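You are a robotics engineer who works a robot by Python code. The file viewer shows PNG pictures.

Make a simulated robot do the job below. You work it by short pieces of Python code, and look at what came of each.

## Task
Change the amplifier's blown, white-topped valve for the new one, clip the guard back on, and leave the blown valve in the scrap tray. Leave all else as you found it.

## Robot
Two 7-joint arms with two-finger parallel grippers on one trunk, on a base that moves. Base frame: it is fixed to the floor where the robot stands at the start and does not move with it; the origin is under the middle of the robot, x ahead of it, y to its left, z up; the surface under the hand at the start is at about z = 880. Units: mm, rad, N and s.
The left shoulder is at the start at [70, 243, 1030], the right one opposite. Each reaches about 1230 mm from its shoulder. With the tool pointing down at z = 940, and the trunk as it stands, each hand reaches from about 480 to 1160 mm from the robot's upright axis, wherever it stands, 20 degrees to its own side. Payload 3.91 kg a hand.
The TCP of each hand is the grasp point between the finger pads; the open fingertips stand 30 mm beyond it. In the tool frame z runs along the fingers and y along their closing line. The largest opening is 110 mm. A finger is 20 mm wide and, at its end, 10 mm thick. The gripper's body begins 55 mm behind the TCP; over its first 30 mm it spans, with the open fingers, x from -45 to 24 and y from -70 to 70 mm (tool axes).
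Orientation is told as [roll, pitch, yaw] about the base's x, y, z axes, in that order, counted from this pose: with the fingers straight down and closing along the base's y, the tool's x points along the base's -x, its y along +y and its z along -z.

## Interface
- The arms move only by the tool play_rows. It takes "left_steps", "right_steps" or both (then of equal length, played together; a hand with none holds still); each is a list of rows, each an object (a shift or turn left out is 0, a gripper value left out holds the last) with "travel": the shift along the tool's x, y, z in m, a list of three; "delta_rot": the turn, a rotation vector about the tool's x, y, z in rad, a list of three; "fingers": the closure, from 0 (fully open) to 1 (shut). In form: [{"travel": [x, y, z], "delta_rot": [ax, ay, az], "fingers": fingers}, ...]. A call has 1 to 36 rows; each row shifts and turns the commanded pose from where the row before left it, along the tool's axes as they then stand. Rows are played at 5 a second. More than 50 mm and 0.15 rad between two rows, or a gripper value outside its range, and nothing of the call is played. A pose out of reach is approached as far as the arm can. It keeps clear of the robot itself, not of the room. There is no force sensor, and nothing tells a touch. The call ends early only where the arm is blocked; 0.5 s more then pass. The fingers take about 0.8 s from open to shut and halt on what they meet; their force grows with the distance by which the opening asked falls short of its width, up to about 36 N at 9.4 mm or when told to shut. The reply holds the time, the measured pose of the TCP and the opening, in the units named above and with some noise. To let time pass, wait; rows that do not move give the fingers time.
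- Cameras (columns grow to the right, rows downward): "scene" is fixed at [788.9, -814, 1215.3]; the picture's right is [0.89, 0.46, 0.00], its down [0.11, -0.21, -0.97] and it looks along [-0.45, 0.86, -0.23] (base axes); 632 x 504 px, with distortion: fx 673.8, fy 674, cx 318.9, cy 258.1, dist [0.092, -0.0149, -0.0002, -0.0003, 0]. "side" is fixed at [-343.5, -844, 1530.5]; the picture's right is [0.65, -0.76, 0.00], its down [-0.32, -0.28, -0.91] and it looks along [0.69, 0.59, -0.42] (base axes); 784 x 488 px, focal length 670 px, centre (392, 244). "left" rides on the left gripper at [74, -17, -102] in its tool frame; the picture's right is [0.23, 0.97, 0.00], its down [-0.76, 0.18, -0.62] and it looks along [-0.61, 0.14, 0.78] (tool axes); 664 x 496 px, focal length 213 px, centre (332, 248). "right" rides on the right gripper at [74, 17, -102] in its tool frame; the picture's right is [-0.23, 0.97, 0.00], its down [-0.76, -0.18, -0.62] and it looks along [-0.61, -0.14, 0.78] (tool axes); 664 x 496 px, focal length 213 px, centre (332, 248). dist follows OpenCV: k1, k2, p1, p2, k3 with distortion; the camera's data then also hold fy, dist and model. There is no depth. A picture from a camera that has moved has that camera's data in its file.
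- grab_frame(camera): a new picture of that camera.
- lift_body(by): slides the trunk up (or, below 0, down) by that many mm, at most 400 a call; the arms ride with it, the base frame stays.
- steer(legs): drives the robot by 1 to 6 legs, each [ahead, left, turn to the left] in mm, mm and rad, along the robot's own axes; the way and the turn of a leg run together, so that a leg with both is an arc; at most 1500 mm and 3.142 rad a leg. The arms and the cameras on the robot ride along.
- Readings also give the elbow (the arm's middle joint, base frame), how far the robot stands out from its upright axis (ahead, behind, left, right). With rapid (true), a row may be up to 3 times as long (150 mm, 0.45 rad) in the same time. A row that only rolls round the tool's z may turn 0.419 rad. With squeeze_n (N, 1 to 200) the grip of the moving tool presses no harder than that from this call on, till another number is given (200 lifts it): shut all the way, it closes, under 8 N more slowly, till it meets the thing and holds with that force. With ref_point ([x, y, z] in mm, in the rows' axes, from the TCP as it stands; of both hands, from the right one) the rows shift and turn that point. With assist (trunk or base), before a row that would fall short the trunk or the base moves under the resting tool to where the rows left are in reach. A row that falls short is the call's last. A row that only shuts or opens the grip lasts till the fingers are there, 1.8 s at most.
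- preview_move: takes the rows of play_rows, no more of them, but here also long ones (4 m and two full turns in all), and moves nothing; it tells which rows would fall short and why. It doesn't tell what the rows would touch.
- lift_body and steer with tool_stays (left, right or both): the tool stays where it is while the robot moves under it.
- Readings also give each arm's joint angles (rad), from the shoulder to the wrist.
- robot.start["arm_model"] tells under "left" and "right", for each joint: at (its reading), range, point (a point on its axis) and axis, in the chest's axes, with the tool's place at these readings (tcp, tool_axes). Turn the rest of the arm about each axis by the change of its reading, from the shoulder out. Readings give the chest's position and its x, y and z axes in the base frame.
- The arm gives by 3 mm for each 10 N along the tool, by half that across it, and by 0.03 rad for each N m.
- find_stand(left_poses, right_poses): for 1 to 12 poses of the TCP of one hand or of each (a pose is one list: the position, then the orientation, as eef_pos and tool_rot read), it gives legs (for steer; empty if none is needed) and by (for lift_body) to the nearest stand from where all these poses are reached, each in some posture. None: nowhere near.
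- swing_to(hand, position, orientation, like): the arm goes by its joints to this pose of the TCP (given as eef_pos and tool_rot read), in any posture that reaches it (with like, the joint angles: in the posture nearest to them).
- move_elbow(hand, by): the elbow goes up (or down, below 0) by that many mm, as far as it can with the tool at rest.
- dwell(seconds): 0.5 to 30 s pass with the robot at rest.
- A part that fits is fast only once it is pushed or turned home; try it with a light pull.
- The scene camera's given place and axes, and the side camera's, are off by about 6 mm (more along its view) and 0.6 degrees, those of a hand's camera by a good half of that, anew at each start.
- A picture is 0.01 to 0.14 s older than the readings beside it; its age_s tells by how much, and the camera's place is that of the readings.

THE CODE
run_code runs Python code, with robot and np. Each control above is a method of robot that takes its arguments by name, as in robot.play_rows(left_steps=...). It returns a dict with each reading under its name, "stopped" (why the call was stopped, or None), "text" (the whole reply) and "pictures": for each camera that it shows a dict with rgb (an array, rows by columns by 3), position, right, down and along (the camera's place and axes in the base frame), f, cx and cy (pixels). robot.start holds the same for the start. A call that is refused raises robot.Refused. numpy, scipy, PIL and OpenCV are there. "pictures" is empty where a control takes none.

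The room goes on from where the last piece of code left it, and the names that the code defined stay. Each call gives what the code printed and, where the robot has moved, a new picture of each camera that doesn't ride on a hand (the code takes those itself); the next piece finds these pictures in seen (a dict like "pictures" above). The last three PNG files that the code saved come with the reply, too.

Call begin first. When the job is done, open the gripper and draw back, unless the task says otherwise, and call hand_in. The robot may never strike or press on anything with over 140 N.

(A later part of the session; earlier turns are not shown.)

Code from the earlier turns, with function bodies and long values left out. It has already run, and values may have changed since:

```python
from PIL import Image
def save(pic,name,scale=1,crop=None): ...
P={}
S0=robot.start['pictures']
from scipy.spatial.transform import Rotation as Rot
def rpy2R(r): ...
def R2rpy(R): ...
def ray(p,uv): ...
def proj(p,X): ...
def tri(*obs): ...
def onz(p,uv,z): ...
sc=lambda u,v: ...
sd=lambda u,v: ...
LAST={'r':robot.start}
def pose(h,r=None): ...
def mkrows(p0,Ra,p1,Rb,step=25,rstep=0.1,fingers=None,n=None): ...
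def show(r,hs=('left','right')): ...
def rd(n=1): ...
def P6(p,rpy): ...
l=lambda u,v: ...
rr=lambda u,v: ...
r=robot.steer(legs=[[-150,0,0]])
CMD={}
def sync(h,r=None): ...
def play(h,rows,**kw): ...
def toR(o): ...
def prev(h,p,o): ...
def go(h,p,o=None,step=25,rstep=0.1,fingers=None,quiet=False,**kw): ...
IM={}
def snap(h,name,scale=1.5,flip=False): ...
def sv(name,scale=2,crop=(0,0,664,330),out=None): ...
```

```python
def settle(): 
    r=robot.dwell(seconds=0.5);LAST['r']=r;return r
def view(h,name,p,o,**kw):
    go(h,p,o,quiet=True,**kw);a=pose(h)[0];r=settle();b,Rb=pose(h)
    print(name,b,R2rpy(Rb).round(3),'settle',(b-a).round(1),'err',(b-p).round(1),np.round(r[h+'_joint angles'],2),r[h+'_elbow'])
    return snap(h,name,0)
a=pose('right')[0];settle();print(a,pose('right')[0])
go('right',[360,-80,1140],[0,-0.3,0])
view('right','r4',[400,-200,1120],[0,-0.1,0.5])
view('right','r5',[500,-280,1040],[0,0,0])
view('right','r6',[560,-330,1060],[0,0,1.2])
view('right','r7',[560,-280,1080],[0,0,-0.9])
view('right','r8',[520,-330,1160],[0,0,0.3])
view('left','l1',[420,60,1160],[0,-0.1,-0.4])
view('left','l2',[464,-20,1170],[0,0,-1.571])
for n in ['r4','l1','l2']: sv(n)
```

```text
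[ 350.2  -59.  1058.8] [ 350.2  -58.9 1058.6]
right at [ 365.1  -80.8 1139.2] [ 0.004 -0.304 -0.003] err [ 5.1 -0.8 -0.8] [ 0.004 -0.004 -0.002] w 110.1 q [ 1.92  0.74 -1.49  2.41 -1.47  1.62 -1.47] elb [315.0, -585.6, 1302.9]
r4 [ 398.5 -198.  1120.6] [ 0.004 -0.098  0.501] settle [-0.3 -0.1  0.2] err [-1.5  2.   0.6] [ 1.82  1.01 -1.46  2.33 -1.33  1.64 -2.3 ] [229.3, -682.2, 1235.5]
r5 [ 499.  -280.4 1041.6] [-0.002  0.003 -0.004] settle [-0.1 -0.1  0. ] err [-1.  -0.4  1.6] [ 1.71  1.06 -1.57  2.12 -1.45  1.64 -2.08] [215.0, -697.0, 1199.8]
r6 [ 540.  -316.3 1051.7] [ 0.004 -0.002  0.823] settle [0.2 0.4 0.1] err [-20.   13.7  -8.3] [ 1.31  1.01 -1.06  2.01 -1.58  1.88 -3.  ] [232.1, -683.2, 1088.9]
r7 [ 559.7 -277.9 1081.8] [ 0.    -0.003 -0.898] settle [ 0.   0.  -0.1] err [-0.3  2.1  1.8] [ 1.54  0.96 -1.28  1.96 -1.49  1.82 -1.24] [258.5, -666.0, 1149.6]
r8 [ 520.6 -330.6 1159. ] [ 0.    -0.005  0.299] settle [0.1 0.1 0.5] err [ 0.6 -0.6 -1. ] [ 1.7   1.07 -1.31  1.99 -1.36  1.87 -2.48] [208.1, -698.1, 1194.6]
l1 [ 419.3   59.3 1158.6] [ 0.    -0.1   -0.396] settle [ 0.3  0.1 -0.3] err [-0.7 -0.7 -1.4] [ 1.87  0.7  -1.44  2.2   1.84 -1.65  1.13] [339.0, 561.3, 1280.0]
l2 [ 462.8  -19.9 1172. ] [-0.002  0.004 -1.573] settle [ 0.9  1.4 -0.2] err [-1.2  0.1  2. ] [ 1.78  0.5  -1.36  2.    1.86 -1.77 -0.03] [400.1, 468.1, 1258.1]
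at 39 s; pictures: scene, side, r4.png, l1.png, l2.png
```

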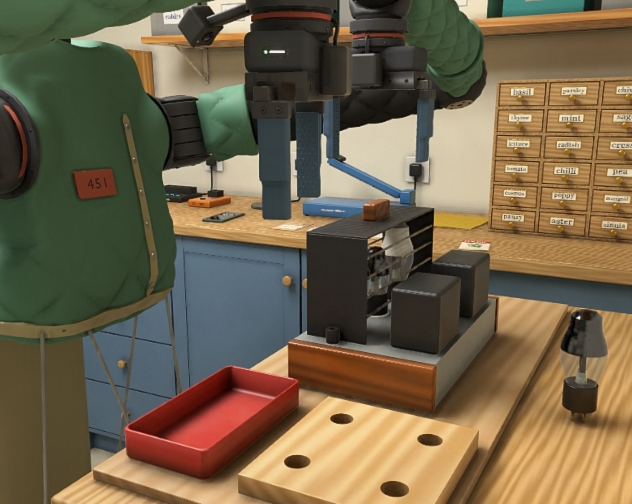

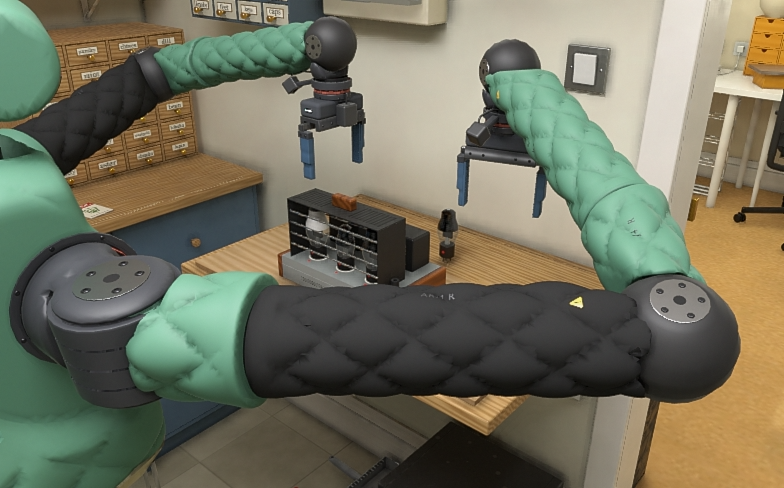

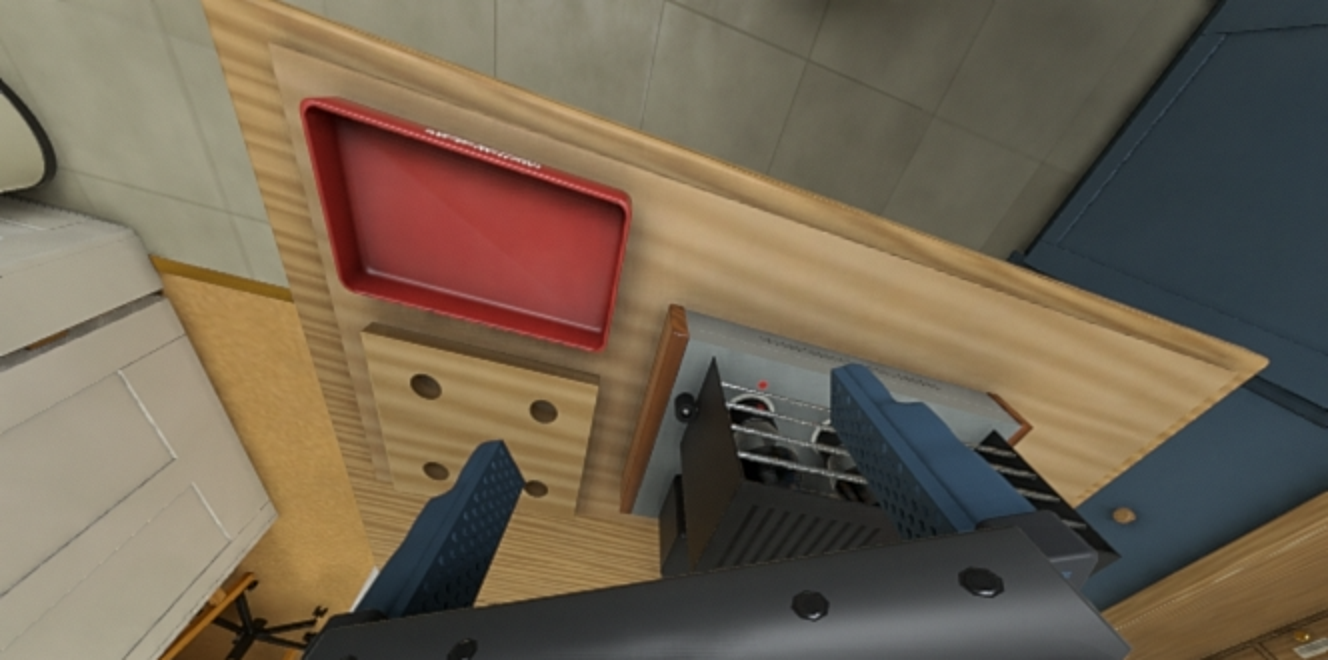

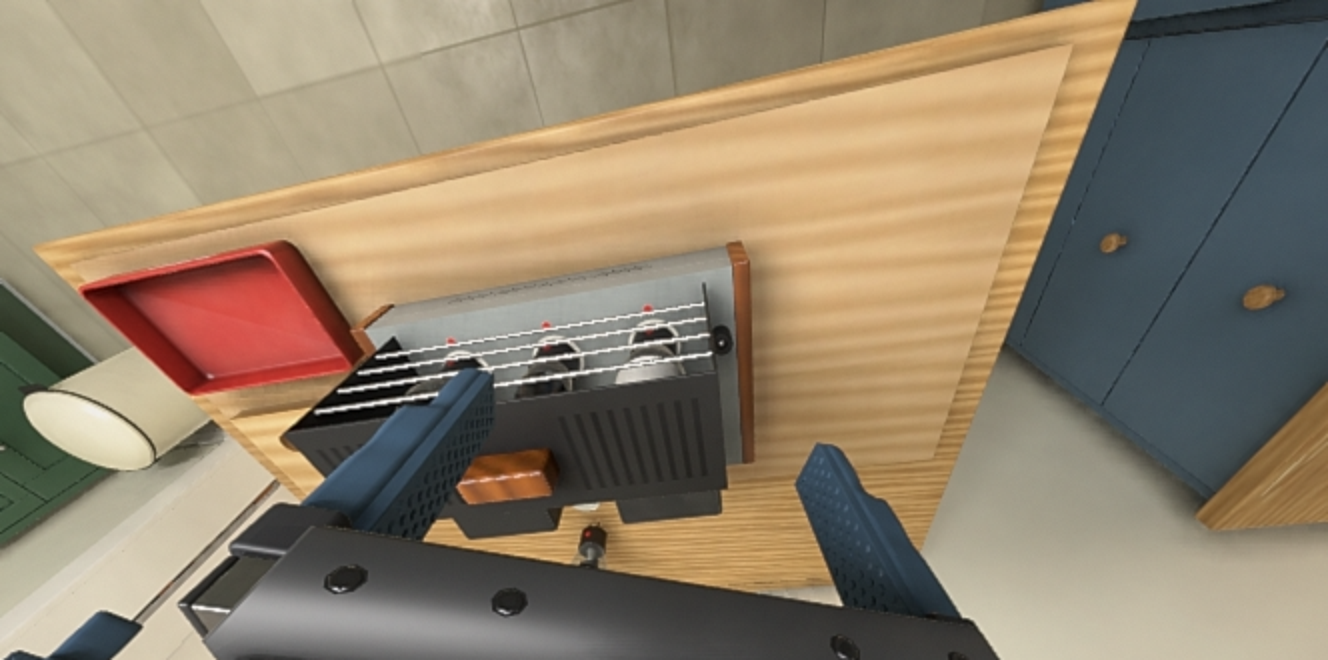

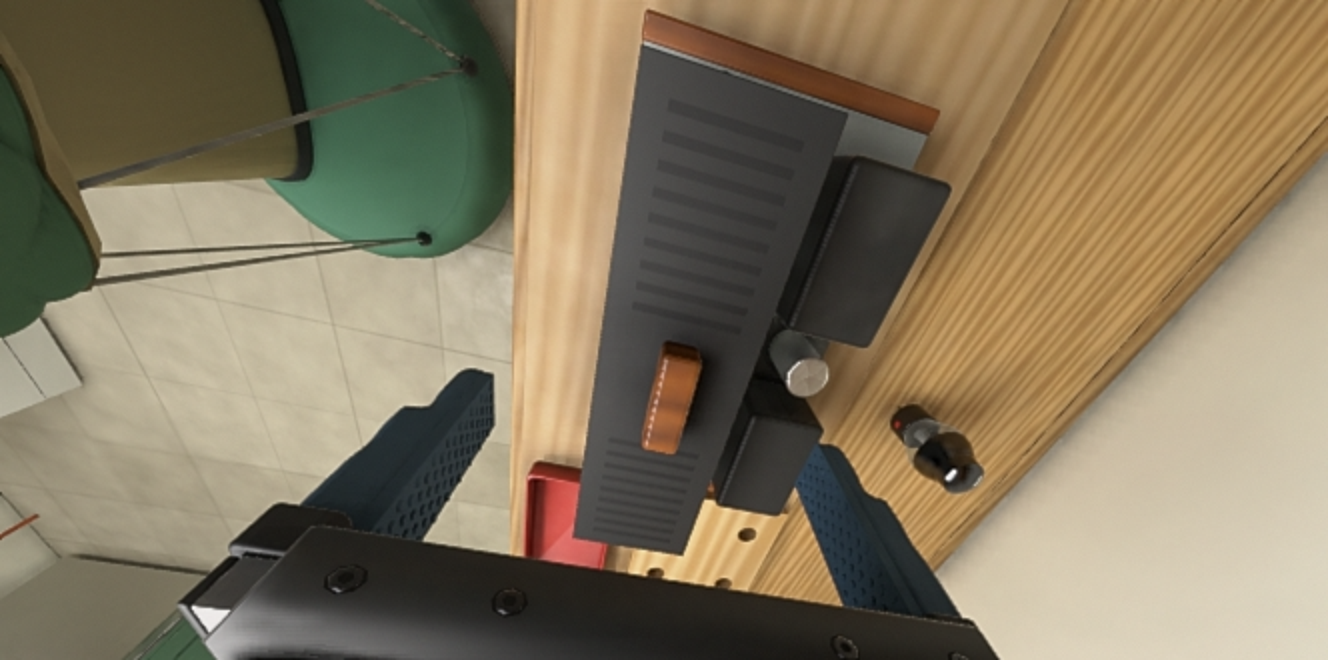

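```python
view('left','l3',[520,30,1190],[0,0,-2.3])
view('left','l4',[440,-10,1190],[0,0,0])
view('left','l5',[464,-30,1200],[0,0,1.1])
for n in ['l3','l4','l5']: sv(n)
```

```text
l3 [ 518.9   29.3 1188.4] [ 0.003  0.    -2.303] settle [-2.2 -2.  -1.4] err [-1.1 -0.7 -1.6] [ 1.83  0.57 -1.42  1.91  1.87 -1.76 -0.92] [378.6, 504.0, 1278.2]
l4 [ 441.   -10.  1194.1] [ 0.006 -0.001  0.002] settle [ 0.2  0.3 -0.1] err [1.  0.  4.1] [ 2.09  0.54 -1.65  2.03  2.04 -1.55  1.47] [343.8, 484.0, 1384.0]
l5 [ 466.8  -30.1 1197.3] [-0.005  0.004  1.103] settle [ 2.1 -0.3  0. ] err [ 2.8 -0.1 -2.7] [ 2.21  0.48 -1.81  1.96  2.11 -1.43  2.48] [326.7, 454.5, 1441.9]
at 51 s; pictures: scene, side, l3.png, l4.png, l5.png
```

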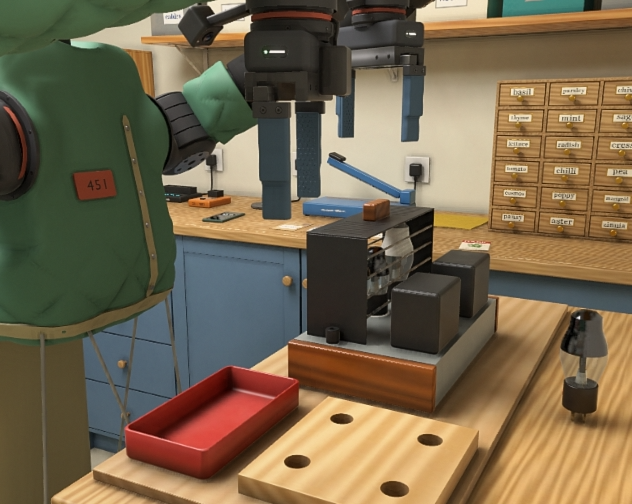

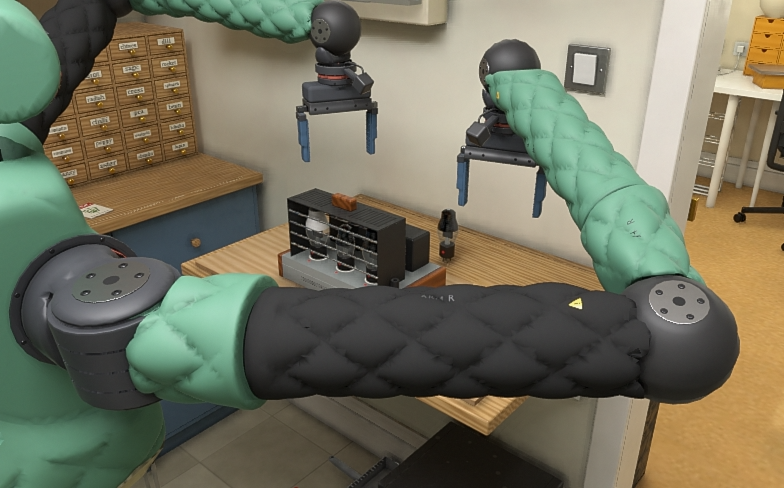

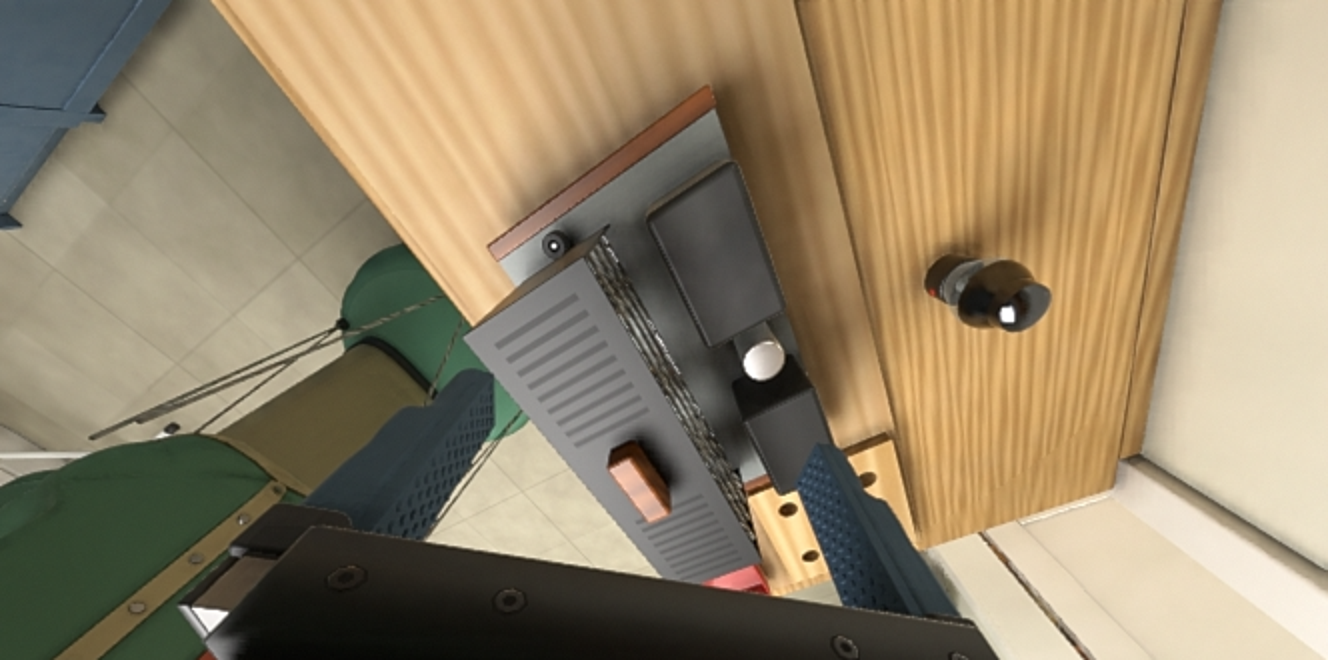

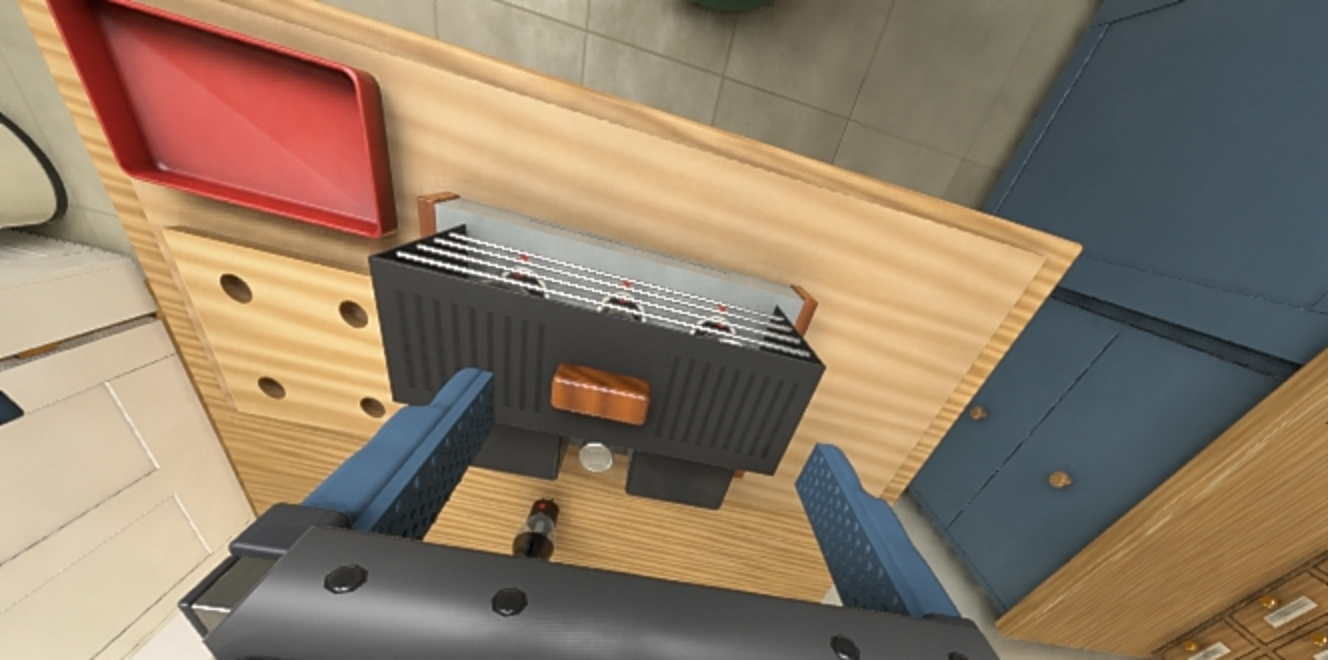

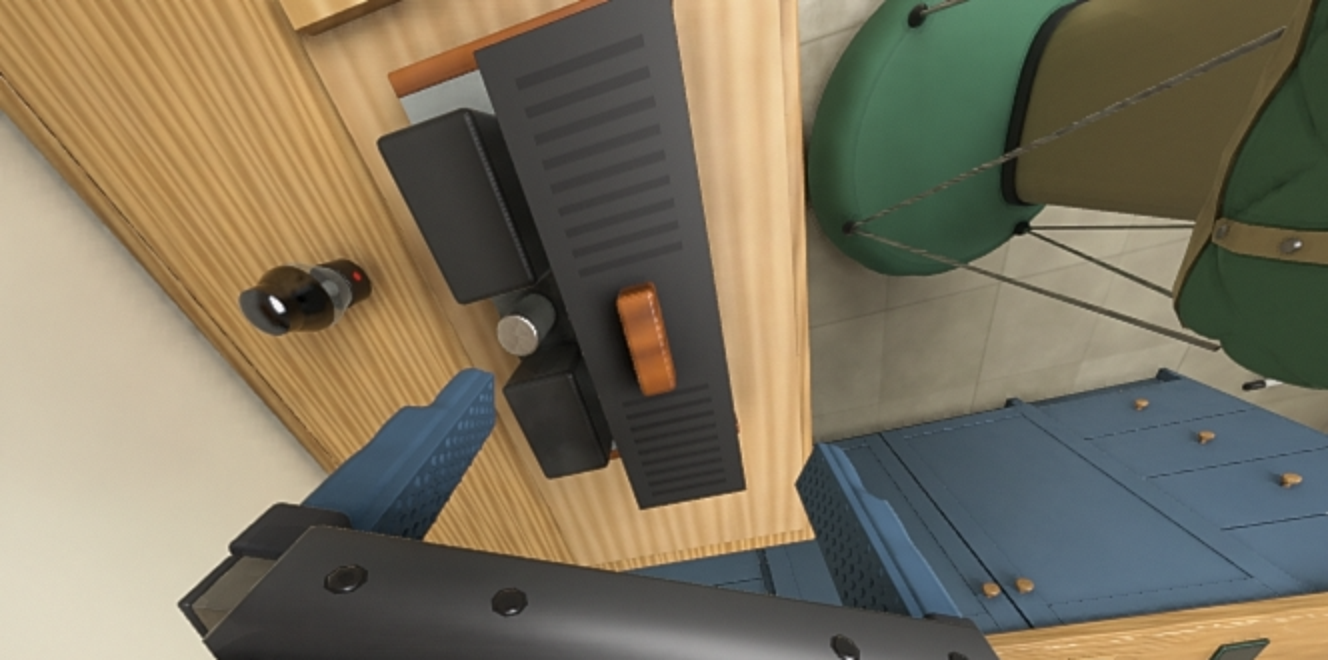

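```python
def camR(p): return np.stack([p['right'],p['down'],p['along']],1)
for n,p in IM.items():
    print(n,(p['R'].T@(p['position']-p['tcp'])).round(1),Rot.from_matrix(p['R'].T@camR(p)).as_rotvec().round(4))
OBS={
'r1':{'G1':(445,284),'G2':(517,427),'G3':(966,330),'G4':(1006,128),'H1':(465,385),'H2':(379,405),'H4':(432,480),'C':(725,416)},
'r2':{'G2':(556,539),'G4':(1009,346),'D1':(595,329),'D2':(704,301),'D3':(821,272),'H1':(478,431),'H2':(393,450)},
'r3':{'D1':(599,404),'D2':(719,379),'D3':(850,351),'H2':(380,482)},
'r4':{'D1':(763,385),'H1':(543,411),'H2':(425,386),'H3':(535,488),'H4':(435,471)},
'l1':{'G3':(727,488)},
'l2':{'G1':(573,539),'G2':(683,555),'G3':(848,112),'G4':(642,44),'H3':(747,534),'C':(806,377)},
'l3':{'G4':(463,337),'G3':(585,257),'H1':(788,510),'H2':(810,556),'C':(764,360)},
'l4':{'G1':(368,256),'G2':(393,402),'G3':(775,474),'G4':(825,366),'H1':(353,314),'H2':(235,288),'H3':(372,407),'H4':(271,388),'C':(596,457)},
'l5':{'G2':(474,50),'G3':(640,509),'G4':(746,489),'C':(518,335)},
}
OBS={n:{k:np.array(v)/2 for k,v in d.items()} for n,d in OBS.items()}
def blob(p,uv,kind,rad):
    im=p['rgb'].astype(float);u,v=uv
    x0,y0=int(u-rad),int(v-rad)
    if x0<0 or y0<0 or x0+2*rad+1>im.shape[1] or y0+2*rad+1>im.shape[0]: return None
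    sub=im[y0:y0+2*rad+1,x0:x0+2*rad+1]
    if kind=='red':
        s=sub[...,0]-(sub[...,1]+sub[...,2])/2; s=s-np.median(s)
        if s.max()<25: return None
        w=np.clip(s/s.max()-0.25,0,None)
    else:
        g=sub.mean(2);bg=np.median(np.r_[g[0],g[-1],g[:,0],g[:,-1]])
        w=np.clip((0.80-g/bg)/0.2,0,1)
    from scipy import ndimage as ni
    lab,nn=ni.label(w>0)
    if nn==0: return None
    k=lab[rad,rad]
    if k==0: return None
    w=w*(lab==k)
    if (w[0].sum()+w[-1].sum()+w[:,0].sum()+w[:,-1].sum())>0.5: return None
    yy,xx=np.mgrid[:w.shape[0],:w.shape[1]]
    return np.array([x0+.5+(w*xx).sum()/w.sum(),y0+.5+(w*yy).sum()/w.sum()])
HOLE={'H1':(525,-260,906),'H2':(525,-351,906),'H3':(615,-261,906),'H4':(615,-351,906)}
for n in ['r5','r6','r7','r8']:
    OBS[n]={}
    for k,X in HOLE.items():
        uv=proj(IM[n],X)
        if 15<uv[0]<650 and 15<uv[1]<260: OBS[n][k]=uv
for n,d in OBS.items():
    for k in list(d):
        if k[0] in 'DH':
            p=IM[n]
            rad=5 if k[0]=='D' else int(213*11/max(60,(np.array(HOLE[k])-p['position'])@p['along'])*1.5+4)
            b=blob(p,d[k],'red' if k[0]=='D' else 'dark',rad)
            print(n,k,d[k].round(1),None if b is None else b.round(2))
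            if b is not None: d[k]=b
            elif n in ['r5','r6','r7','r8']: del d[k]
```

```text
r1 [  74.2   16.7 -101.5] [-0.4794 -0.6016  1.7254]
r2 [  73.1   16.7 -101.6] [-0.4782 -0.6035  1.7236]
r3 [  74.3   16.9 -101.3] [-0.4785 -0.6025  1.7249]
r4 [  74.4   17.4 -101.3] [-0.4761 -0.6025  1.7221]
r5 [  76.2   16.3 -100.7] [-0.4801 -0.6022  1.7227]
r6 [  74.    17.9 -101.4] [-0.4787 -0.6038  1.7231]
r7 [ 73.9  16.4 -99.2] [-0.4774 -0.606   1.7246]
r8 [  75.1   15.4 -101.9] [-0.4769 -0.6055  1.7263]
l1 [  73.1  -17.7 -102.9] [-0.5658 -0.4486  1.2894]
l2 [  72.5  -18.1 -101.4] [-0.5691 -0.4514  1.2873]
l3 [  74.7  -17.7 -101.9] [-0.5676 -0.4506  1.2861]
l4 [  73.7  -17.6 -101.6] [-0.5658 -0.4512  1.2866]
l5 [  73.6  -15.2 -103.5] [-0.5686 -0.4489  1.2892]
r1 H1 [232.5 192.5] [232.72 192.56]
r1 H2 [189.5 202.5] [190.01 202.93]
r1 H4 [216. 240.] [216.43 239.93]
r2 D1 [297.5 164.5] [297.65 164.52]
r2 D2 [352.  150.5] [351.85 150.96]
r2 D3 [410.5 136. ] [410.4  136.22]
r2 H1 [239.  215.5] [238.93 215.53]
r2 H2 [196.5 225. ] [196.75 225.13]
r3 D1 [299.5 202. ] [299.53 202.21]
r3 D2 [359.5 189.5] [359.53 189.43]
r3 D3 [425.  175.5] [424.84 175.56]
r3 H2 [190. 241.] [190.12 241.36]
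r4 D1 [381.5 192.5] [381.45 192.52]
r4 H1 [271.5 205.5] [271.71 205.79]
r4 H2 [212.5 193. ] [212.87 193.41]
r4 H3 [267.5 244. ] None
r4 H4 [217.5 235.5] [218.   235.55]
l2 H3 [373.5 267. ] [373.5 267.4]
l3 H1 [394. 255.] [394.04 254.92]
l3 H2 [405. 278.] [405.34 278.18]
l4 H1 [176.5 157. ] [176.78 157.12]
l4 H2 [117.5 144. ] [118.01 144.2 ]
l4 H3 [186.  203.5] [186.26 203.68]
l4 H4 [135.5 194. ] [135.8  193.85]
r5 H1 [355.5 187.4] [357.86 190.35]
r5 H2 [281.7 203.9] [283.9  206.89]
r5 H3 [365.2 247.1] [368.01 249.89]
r5 H4 [304.5 258. ] [306.63 260.85]
r6 H1 [377.4 180.6] [375.64 184.03]
r6 H2 [311.2 132.6] [309.02 136.67]
r6 H3 [333.9 232.3] [332.56 235.91]
r6 H4 [274.7 199.2] [272.7  203.07]
r7 H1 [312.3 127.5] [315.87 127.78]
r7 H2 [287.6 195. ] [290.62 195.54]
r7 H3 [378.7 163.1] [383.25 163.28]
r7 H4 [345.4 219.1] [348.81 219.83]
r8 H1 [378.9 147.8] [378.13 150.24]
r8 H2 [320.2 143.6] [319.58 146.26]
r8 H3 [368.2 200.9] [367.97 203.33]
r8 H4 [318.6 197.8] [318.08 200.34]
at 51 s; pictures: none, as the robot has not moved
```

```python
from scipy.optimize import least_squares
CAL={'left':np.zeros(6),'right':np.zeros(6),'scene':np.zeros(6),'side':np.zeros(6)}
def corr(p,c=None,e=None):
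    c=CAL[p['hand']] if c is None else c
    if e is not None: c=c+e
    R=camR(p);q=dict(p)
    # re-orthonormalise
    U,_,Vt=np.linalg.svd(R);R=U@Vt
    q['position']=p['position']+R@c[:3];R2=R@Rot.from_rotvec(c[3:]).as_matrix()
    q['right'],q['down'],q['along']=R2.T
    return q
IM['sc0']=dict(S0['scene'],hand='scene');IM['sd0']=dict(S0['side'],hand='side')
OBS['sc0']={'G1':np.array(sc(143,190)[1]),'G2':np.array(sc(320,208)[1]),'G3':np.array(sc(521,115)[1])}
for k,uv in {'H1':(342,419),'H2':(297,462),'H3':(429,440),'H4':(394,489)}.items():
    b=blob(IM['sc0'],uv,'dark',18);print(k,b);OBS['sc0'][k]=b if b is not None else np.array(uv)+.5
OBS['sd0']={'G1':np.array(sd(510,243)[1]),'G2':np.array(sd(622,190)[1]),'G3':np.array(sd(262,72)[1]),'G4':np.array(sd(149,115)[1])}
for k,uv in {'D1':(461,458),'D2':(345,408),'D3':(236,362)}.items(): OBS['sd0'][k]=np.array(sd(*uv)[1])
def BA(OBS,verbose=True,sp=0.4,sr=0.0015):
    keys=sorted({k for d in OBS.values() for k in d});keys=[k for k in keys if sum(k in d for d in OBS.values())>=2]
    names=list(OBS);hs=['left','right','scene','side']
    X0=np.array([tri(*[(corr(IM[n]),OBS[n][k]) for n in names if k in OBS[n]])[0] for k in keys])
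    def unpack(x): return dict(zip(hs,x[:24].reshape(4,6))),dict(zip(names,x[24:24+6*len(names)].reshape(-1,6))),dict(zip(keys,x[24+6*len(names):].reshape(-1,3)))
    def f(x,pr=False):
        C,E,X=unpack(x);res=[]
        for n in names:
            p=IM[n];q=corr(p,C[p['hand']],E[n]);ks=[k for k in OBS[n] if k in X]
            if ks:
                e=np.atleast_2d(proj(q,[X[k] for k in ks]))-np.array([OBS[n][k] for k in ks])
                s=np.array([0.25 if k[0] in 'DH' else 0.5 for k in ks])[:,None]
                if pr: print(n,{k:tuple(v.round(1).tolist()) for k,v in zip(ks,e)},E[n][:3].round(1))
                res+=list((e/s).ravel())
            res+=list(E[n]/np.array([sp]*3+[sr]*3))
        for h in hs: res+=list(C[h]/(np.array([3]*3+[.006]*3) if h in('left','right') else np.array([6]*3+[.01]*3)))
        return np.array(res)
    x0=np.r_[np.concatenate([CAL[h] for h in hs]),np.zeros(6*len(names)),X0.ravel()]
    s=least_squares(f,x0,loss='soft_l1',f_scale=2,x_scale='jac')
    if verbose: f(s.x,True)
    C,E,X=unpack(s.x);cov=np.linalg.inv(s.jac.T@s.jac);sd_=unpack(np.sqrt(np.diag(cov)))
    for h in hs: print(h,C[h][:3].round(2),C[h][3:].round(4),'sd',sd_[0][h][:3].round(2),sd_[0][h][3:].round(4))
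    for k in keys: print(k,X[k].round(2),'sd',sd_[2][k].round(2))
    return C,E,X
C,E,X=BA(OBS);CAL.update(C)
```

```text
H1 [341.58805009 418.8550754 ]
H2 [297.17610829 461.82956015]
H3 [429.77459246 440.06895587]
H4 None
r1 {'G1': (-0.1, 0.2), 'G2': (0.1, -0.1), 'G3': (-0.1, -0.4), 'G4': (-0.3, 0.1), 'H1': (0.1, -0.1), 'H2': (-0.1, -0.1), 'H4': (0.1, -0.0), 'C': (0.2, 0.1)} [-0.1 -0.3  0.3]
r2 {'G2': (0.2, 0.2), 'G4': (0.1, -0.0), 'D1': (-0.0, -0.1), 'D2': (0.0, -0.0), 'D3': (0.1, -0.0), 'H1': (-0.1, 0.1), 'H2': (-0.1, 0.1)} [ 0.1  0.  -0.3]
r3 {'D1': (0.0, -0.0), 'D2': (0.0, 0.0), 'D3': (-0.0, 0.0), 'H2': (-0.0, 0.1)} [-0.   0.2  0.1]
r4 {'D1': (-0.1, 0.0), 'H1': (-0.0, -0.1), 'H2': (-0.0, -0.2), 'H3': (0.3, 0.4), 'H4': (-0.1, -0.1)} [-0.1 -0.1 -0.1]
l1 {'G3': (0.2, -0.1)} [ 0.1 -0.  -0. ]
l2 {'G1': (0.2, -0.4), 'G2': (-0.0, 0.4), 'G3': (0.1, -0.0), 'G4': (-0.0, -0.1), 'H3': (-0.0, -0.0), 'C': (0.3, -0.3)} [ 0.3 -0.3 -0.3]
l3 {'G4': (0.2, 0.2), 'G3': (-0.4, 0.2), 'H1': (-0.0, -0.0), 'H2': (-0.0, -0.1), 'C': (0.1, 0.5)} [-0.1  0.5  0.2]
l4 {'G1': (0.2, 0.0), 'G2': (-0.0, -1.0), 'G3': (-0.8, 0.6), 'G4': (0.4, 0.1), 'H1': (-0.0, -0.0), 'H2': (-0.0, -0.0), 'H3': (0.0, 0.0), 'H4': (0.0, 0.1), 'C': (0.1, -0.3)} [ 0.1 -0.   0. ]
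l5 {'G2': (-0.1, 0.1), 'G3': (-0.2, 0.1), 'G4': (-0.2, -0.2), 'C': (-0.0, -0.1)} [-0.3 -0.   0. ]
r5 {'H1': (-0.0, 0.1), 'H2': (0.0, 0.1), 'H3': (-0.2, 0.0), 'H4': (-0.0, -0.1)} [-0.4  0.3  0.2]
r6 {'H1': (0.0, -0.1), 'H2': (0.0, 0.1), 'H3': (-0.0, -0.0), 'H4': (-0.0, -0.1)} [ 0.1 -0.2 -0. ]
r7 {'H1': (-0.1, -0.0), 'H2': (-0.1, 0.1), 'H3': (0.1, -0.0), 'H4': (0.1, 0.0)} [ 0.1  0.1 -0.1]
r8 {'H1': (0.1, 0.0), 'H2': (0.1, -0.0), 'H3': (0.0, -0.0), 'H4': (0.1, -0.0)} [ 0.4 -0.  -0. ]
sc0 {'G1': (-0.7, -0.3), 'G2': (0.3, -0.2), 'G3': (0.3, 0.2), 'H1': (0.0, 0.0), 'H2': (0.1, 0.1), 'H3': (-0.1, 0.0), 'H4': (-0.0, -0.1)} [ 0. -0. -0.]
sd0 {'G1': (0.2, 0.0), 'G2': (0.2, 0.4), 'G3': (-0.1, -0.0), 'G4': (-0.4, -0.2), 'D1': (-0.0, -0.1), 'D2': (-0.0, 0.1), 'D3': (0.0, 0.0)} [ 0.  0. -0.]
left [1.36 0.3  0.36] [0.004  0.0027 0.0028] sd [0.49 1.05 1.25] [0.0021 0.0016 0.0019]
right [-0.12  0.43  1.97] [-0.0024 -0.0003  0.0022] sd [0.58 1.13 1.12] [0.0024 0.0018 0.0018]
scene [ 2.25 -0.06 -5.08] [0.0057 0.0043 0.0021] sd [2.39 2.69 2.07] [0.0035 0.0033 0.0034]
side [ 4.43  0.79 -3.82] [0.0021 0.0015 0.0029] sd [4.73 4.61 4.43] [0.0039 0.0041 0.0039]
C [ 565.36  -34.97 1002.19] sd [0.62 0.46 1.74]
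D1 [ 443.73 -109.37  946.62] sd [0.54 0.42 1.36]
D2 [444.03 -34.41 946.75] sd [0.71 0.44 1.41]
D3 [444.03  40.64 947.02] sd [0.86 0.62 1.48]
G1 [ 433.17 -151.04 1069.35] sd [0.42 0.53 1.42]
G2 [ 507.92 -151.32 1069.24] sd [0.43 0.44 1.4 ]
G3 [ 508.18   81.27 1070.33] sd [0.44 0.45 1.43]
G4 [ 433.37   81.29 1069.97] sd [0.42 0.48 1.41]
H1 [ 529.86 -259.65  909.49] sd [0.4  0.4  1.43]
H2 [ 529.99 -349.9   909.23] sd [0.46 0.49 1.47]
H3 [ 620.14 -259.97  909.4 ] sd [0.47 0.46 1.47]
H4 [ 620.17 -350.09  908.93] sd [0.54 0.54 1.5 ]
at 51 s; pictures: none, as the robot has not moved
```

```python
def rel(h,d=(0,0,0),w=(0,0,0),n=None,step=25,fingers=None,**kw):
    p0,Ra=pose(h)
    return play(h,mkrows(p0,Ra,p0+np.array(d,float),Rot.from_rotvec(w).as_matrix()@Ra,step,0.1,fingers,n),**kw)
def err(h,p,R):
    p1,R1=pose(h);return np.array(p)-p1,Rot.from_matrix(R@R1.T).as_rotvec()
def fine(h,p,o,tol=0.4,rtol=0.003,it=4,verbose=True,gain=1.0):
    R=toR(o)
    for i in range(it+1):
        settle();e,w=err(h,p,R)
        if verbose: print('  fine',i,(-e).round(2),(-w).round(4))
        if (np.abs(e).max()<tol and np.abs(w).max()<rtol) or i==it: break
        rel(h,e*gain,w*gain)
    return e,w
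def grip(h,width=None,f=None,n=1,**kw):
    f=1-width/110 if f is None else f
    r=play(h,[{'fingers':float(f)}]*n,**kw);print(h,'width',r[h+'_gripper_width'],pose(h)[0]);return r
go('left',[470.6,-35,1150],[0,0,-np.pi/2],fingers=1-50/110)
for i in range(3): settle();print(pose('left')[0],LAST['r']['left_tool_rot'],LAST['r']['chest position'])
fine('left',[470.6,-35,1150],[0,0,-np.pi/2])
show(LAST['r'])
snap('left','l6',0);sv('l6')
```

```text
left at [ 468.6  -34.8 1150.9] [ 2.000e-03 -1.000e-03 -1.577e+00] err [-2.   0.2  0.9] [-0.001 -0.002 -0.006] w 49.8 q [ 1.87  0.49 -1.51  1.99  1.88 -1.64 -0.06] elb [395.9, 465.0, 1298.0]
[ 468.7  -34.6 1150.7] [0.002, -0.001, -1.575] [-138.6, -2.6, 1148.5]
[ 468.5  -34.5 1150.8] [0.002, -0.001, -1.575] [-138.7, -2.6, 1148.5]
[ 468.5  -34.5 1150.9] [0.002, -0.001, -1.575] [-138.7, -2.6, 1148.5]
  fine 0 [-2.1  0.5  0.8] [-0.001  -0.002  -0.0042]
  fine 1 [-0.7  0.6 -1. ] [-0.      0.007   0.0048]
  fine 2 [ 1.4  0.1 -0.5] [-0.002  -0.003  -0.0062]
  fine 3 [-1.6 -0.1  1.2] [-0.004  -0.002   0.0038]
  fine 4 [ 0.9  0.7 -1. ] [0.004  0.002  0.0018]
left [ 471.5  -34.3 1149. ] [-0.002  0.004 -1.569] w 49.8 elb [395.1, 460.7, 1297.4] q [ 1.87  0.49 -1.52  1.98  1.89 -1.65 -0.05]
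right [ 520.9 -332.  1159.5] [ 0.    -0.004  0.298] w 110.1 elb [209.3, -699.2, 1195.2] q [ 1.7   1.06 -1.31  1.99 -1.36  1.88 -2.47]
t 62.8 stopped None base [-148.7, 5.9, -0.003] chest [-138.7, -2.6, 1148.5]
at 63 s; pictures: scene, side, l6.png
```

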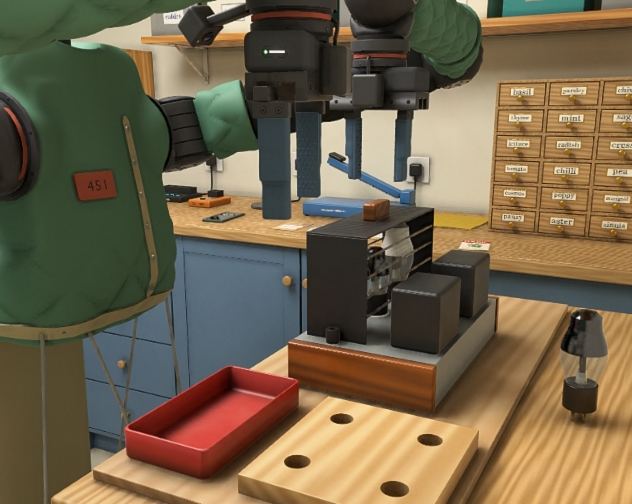

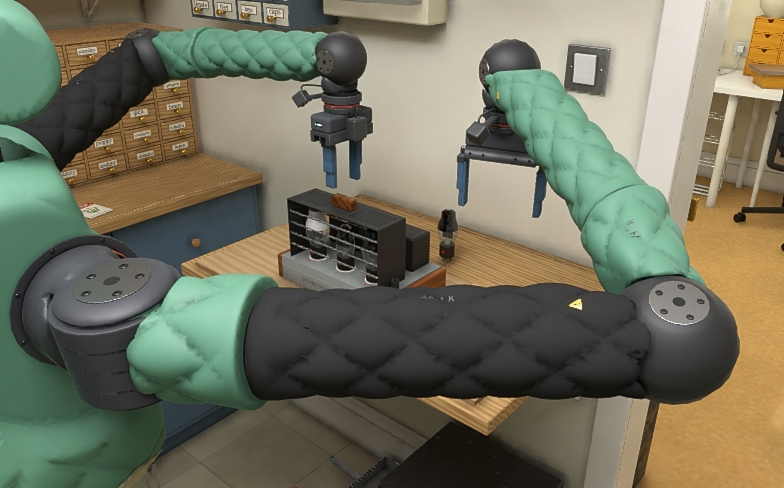

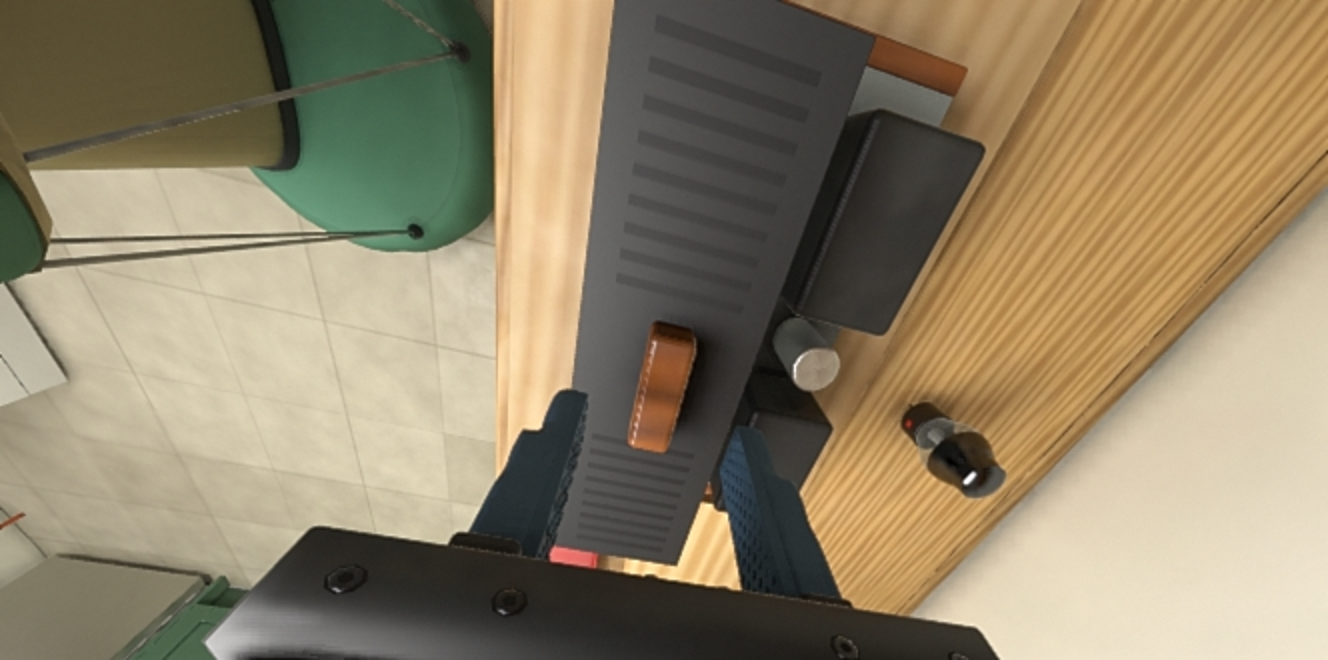

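```python
rel('left',[0,0,-45],step=12)
fine('left',[470.6,-35,1103],[0,0,-np.pi/2],gain=0.5,it=6,tol=0.35,rtol=0.004)
snap('left','l7',0);sv('l7',3,(180,80,480,330))
p=robot.grab_frame(camera='scene')['pictures']['scene'];save(p,'a.png',5,(320,150,440,260))
```

```text
fine 0 [-0.4  0.6  0.8] [0.005  0.004  0.0038]
  fine 1 [1.7 1.1 1.2] [-0.     -0.002  -0.0052]
  fine 2 [ 0.8 -0.7  0.8] [-0.      0.001   0.0038]
  fine 3 [-0.2  0.9  0.6] [-0.      0.001   0.0038]
  fine 4 [-0.   0.4 -0.1] [ 0.002   0.003  -0.0042]
  fine 5 [0.4 0.3 0.7] [ 0.002   0.001  -0.0042]
  fine 6 [-0.8 -1.  -1. ] [-0.005  -0.001   0.0028]
at 71 s; pictures: scene, side, l7.png, a.png
```

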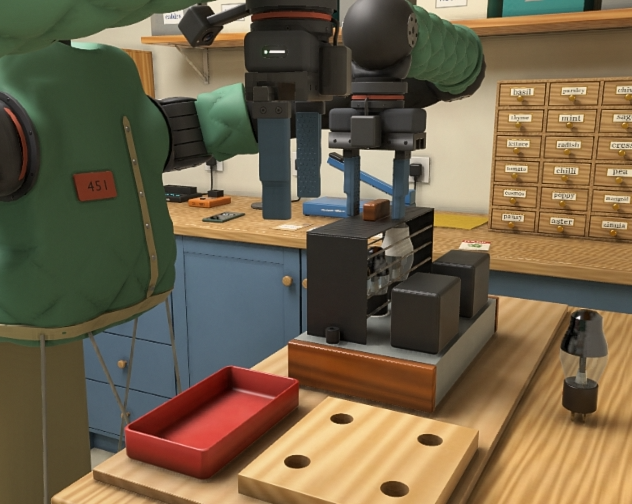

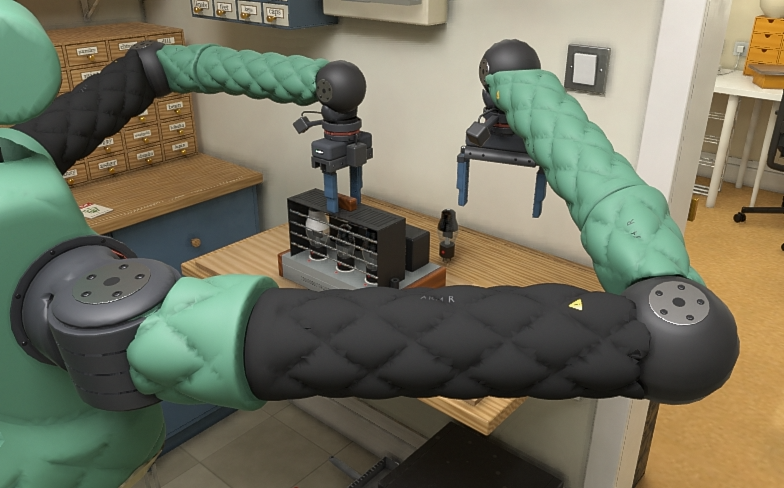

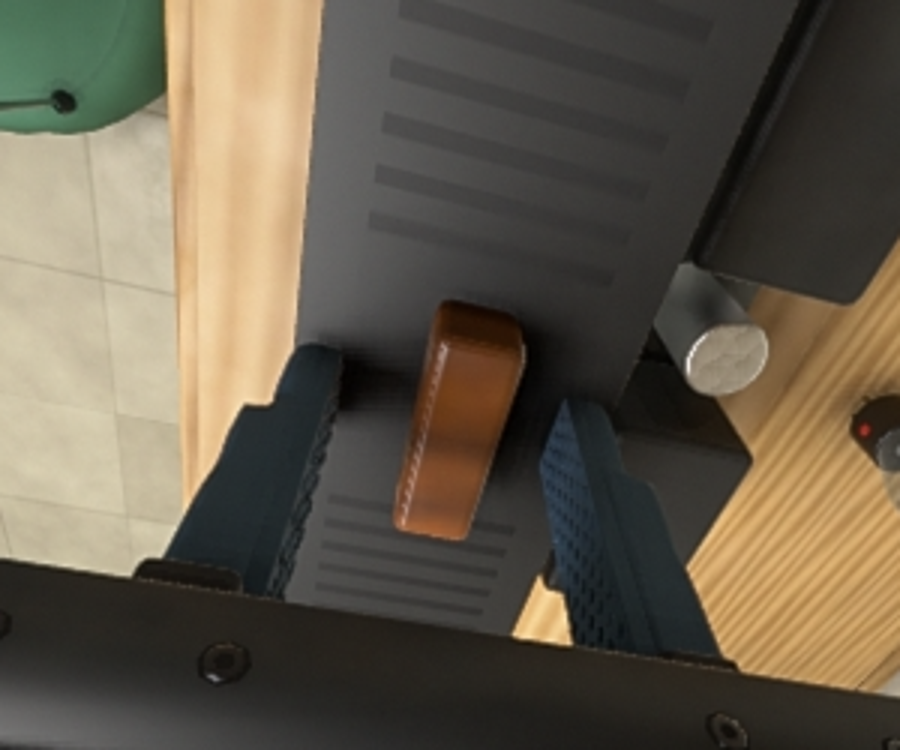

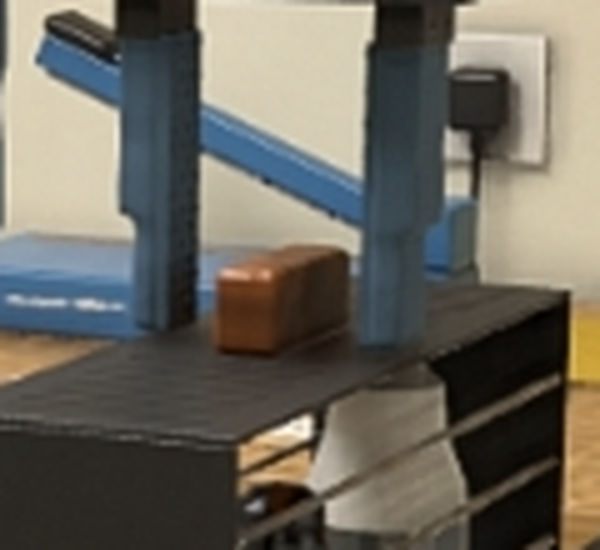

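```python
def fix(name,crop,scale,cam='scene'):
    p=dict(robot.grab_frame(camera=cam)['pictures'][cam],hand=cam);IM[name]=p;save(p,name+'.png',scale,crop);return p
grip('left',f=1.0,n=2);settle();G_home=pose('left');print(G_home[0],R2rpy(G_home[1]))
snap('left','l8',0)
for i in range(4):
    r=rel('left',[0,0,4],n=2);print(r['left_eef_pos'],r['left_tool_rot'],r['left_gripper_width'],r['stopped'])
fix('a',(270,170,510,430),4)
snap('left','l9',0);sv('l9')
```

```text
left width 17.5 [ 469.8  -36.  1101.5]
[ 469.7  -36.  1101.5] [ 0.003 -0.004 -1.568]
[469.6, -36.4, 1104.9] [0.001, -0.004, -1.568] 17.5 None
[469.8, -36.2, 1109.2] [0.001, -0.004, -1.568] 17.5 None
[470.9, -36.5, 1113.9] [-0.001, -0.004, -1.568] 17.5 None
[469.3, -36.1, 1118.1] [-0.001, -0.004, -1.568] 17.5 None
at 76 s; pictures: scene, side, a.png, l9.png
```

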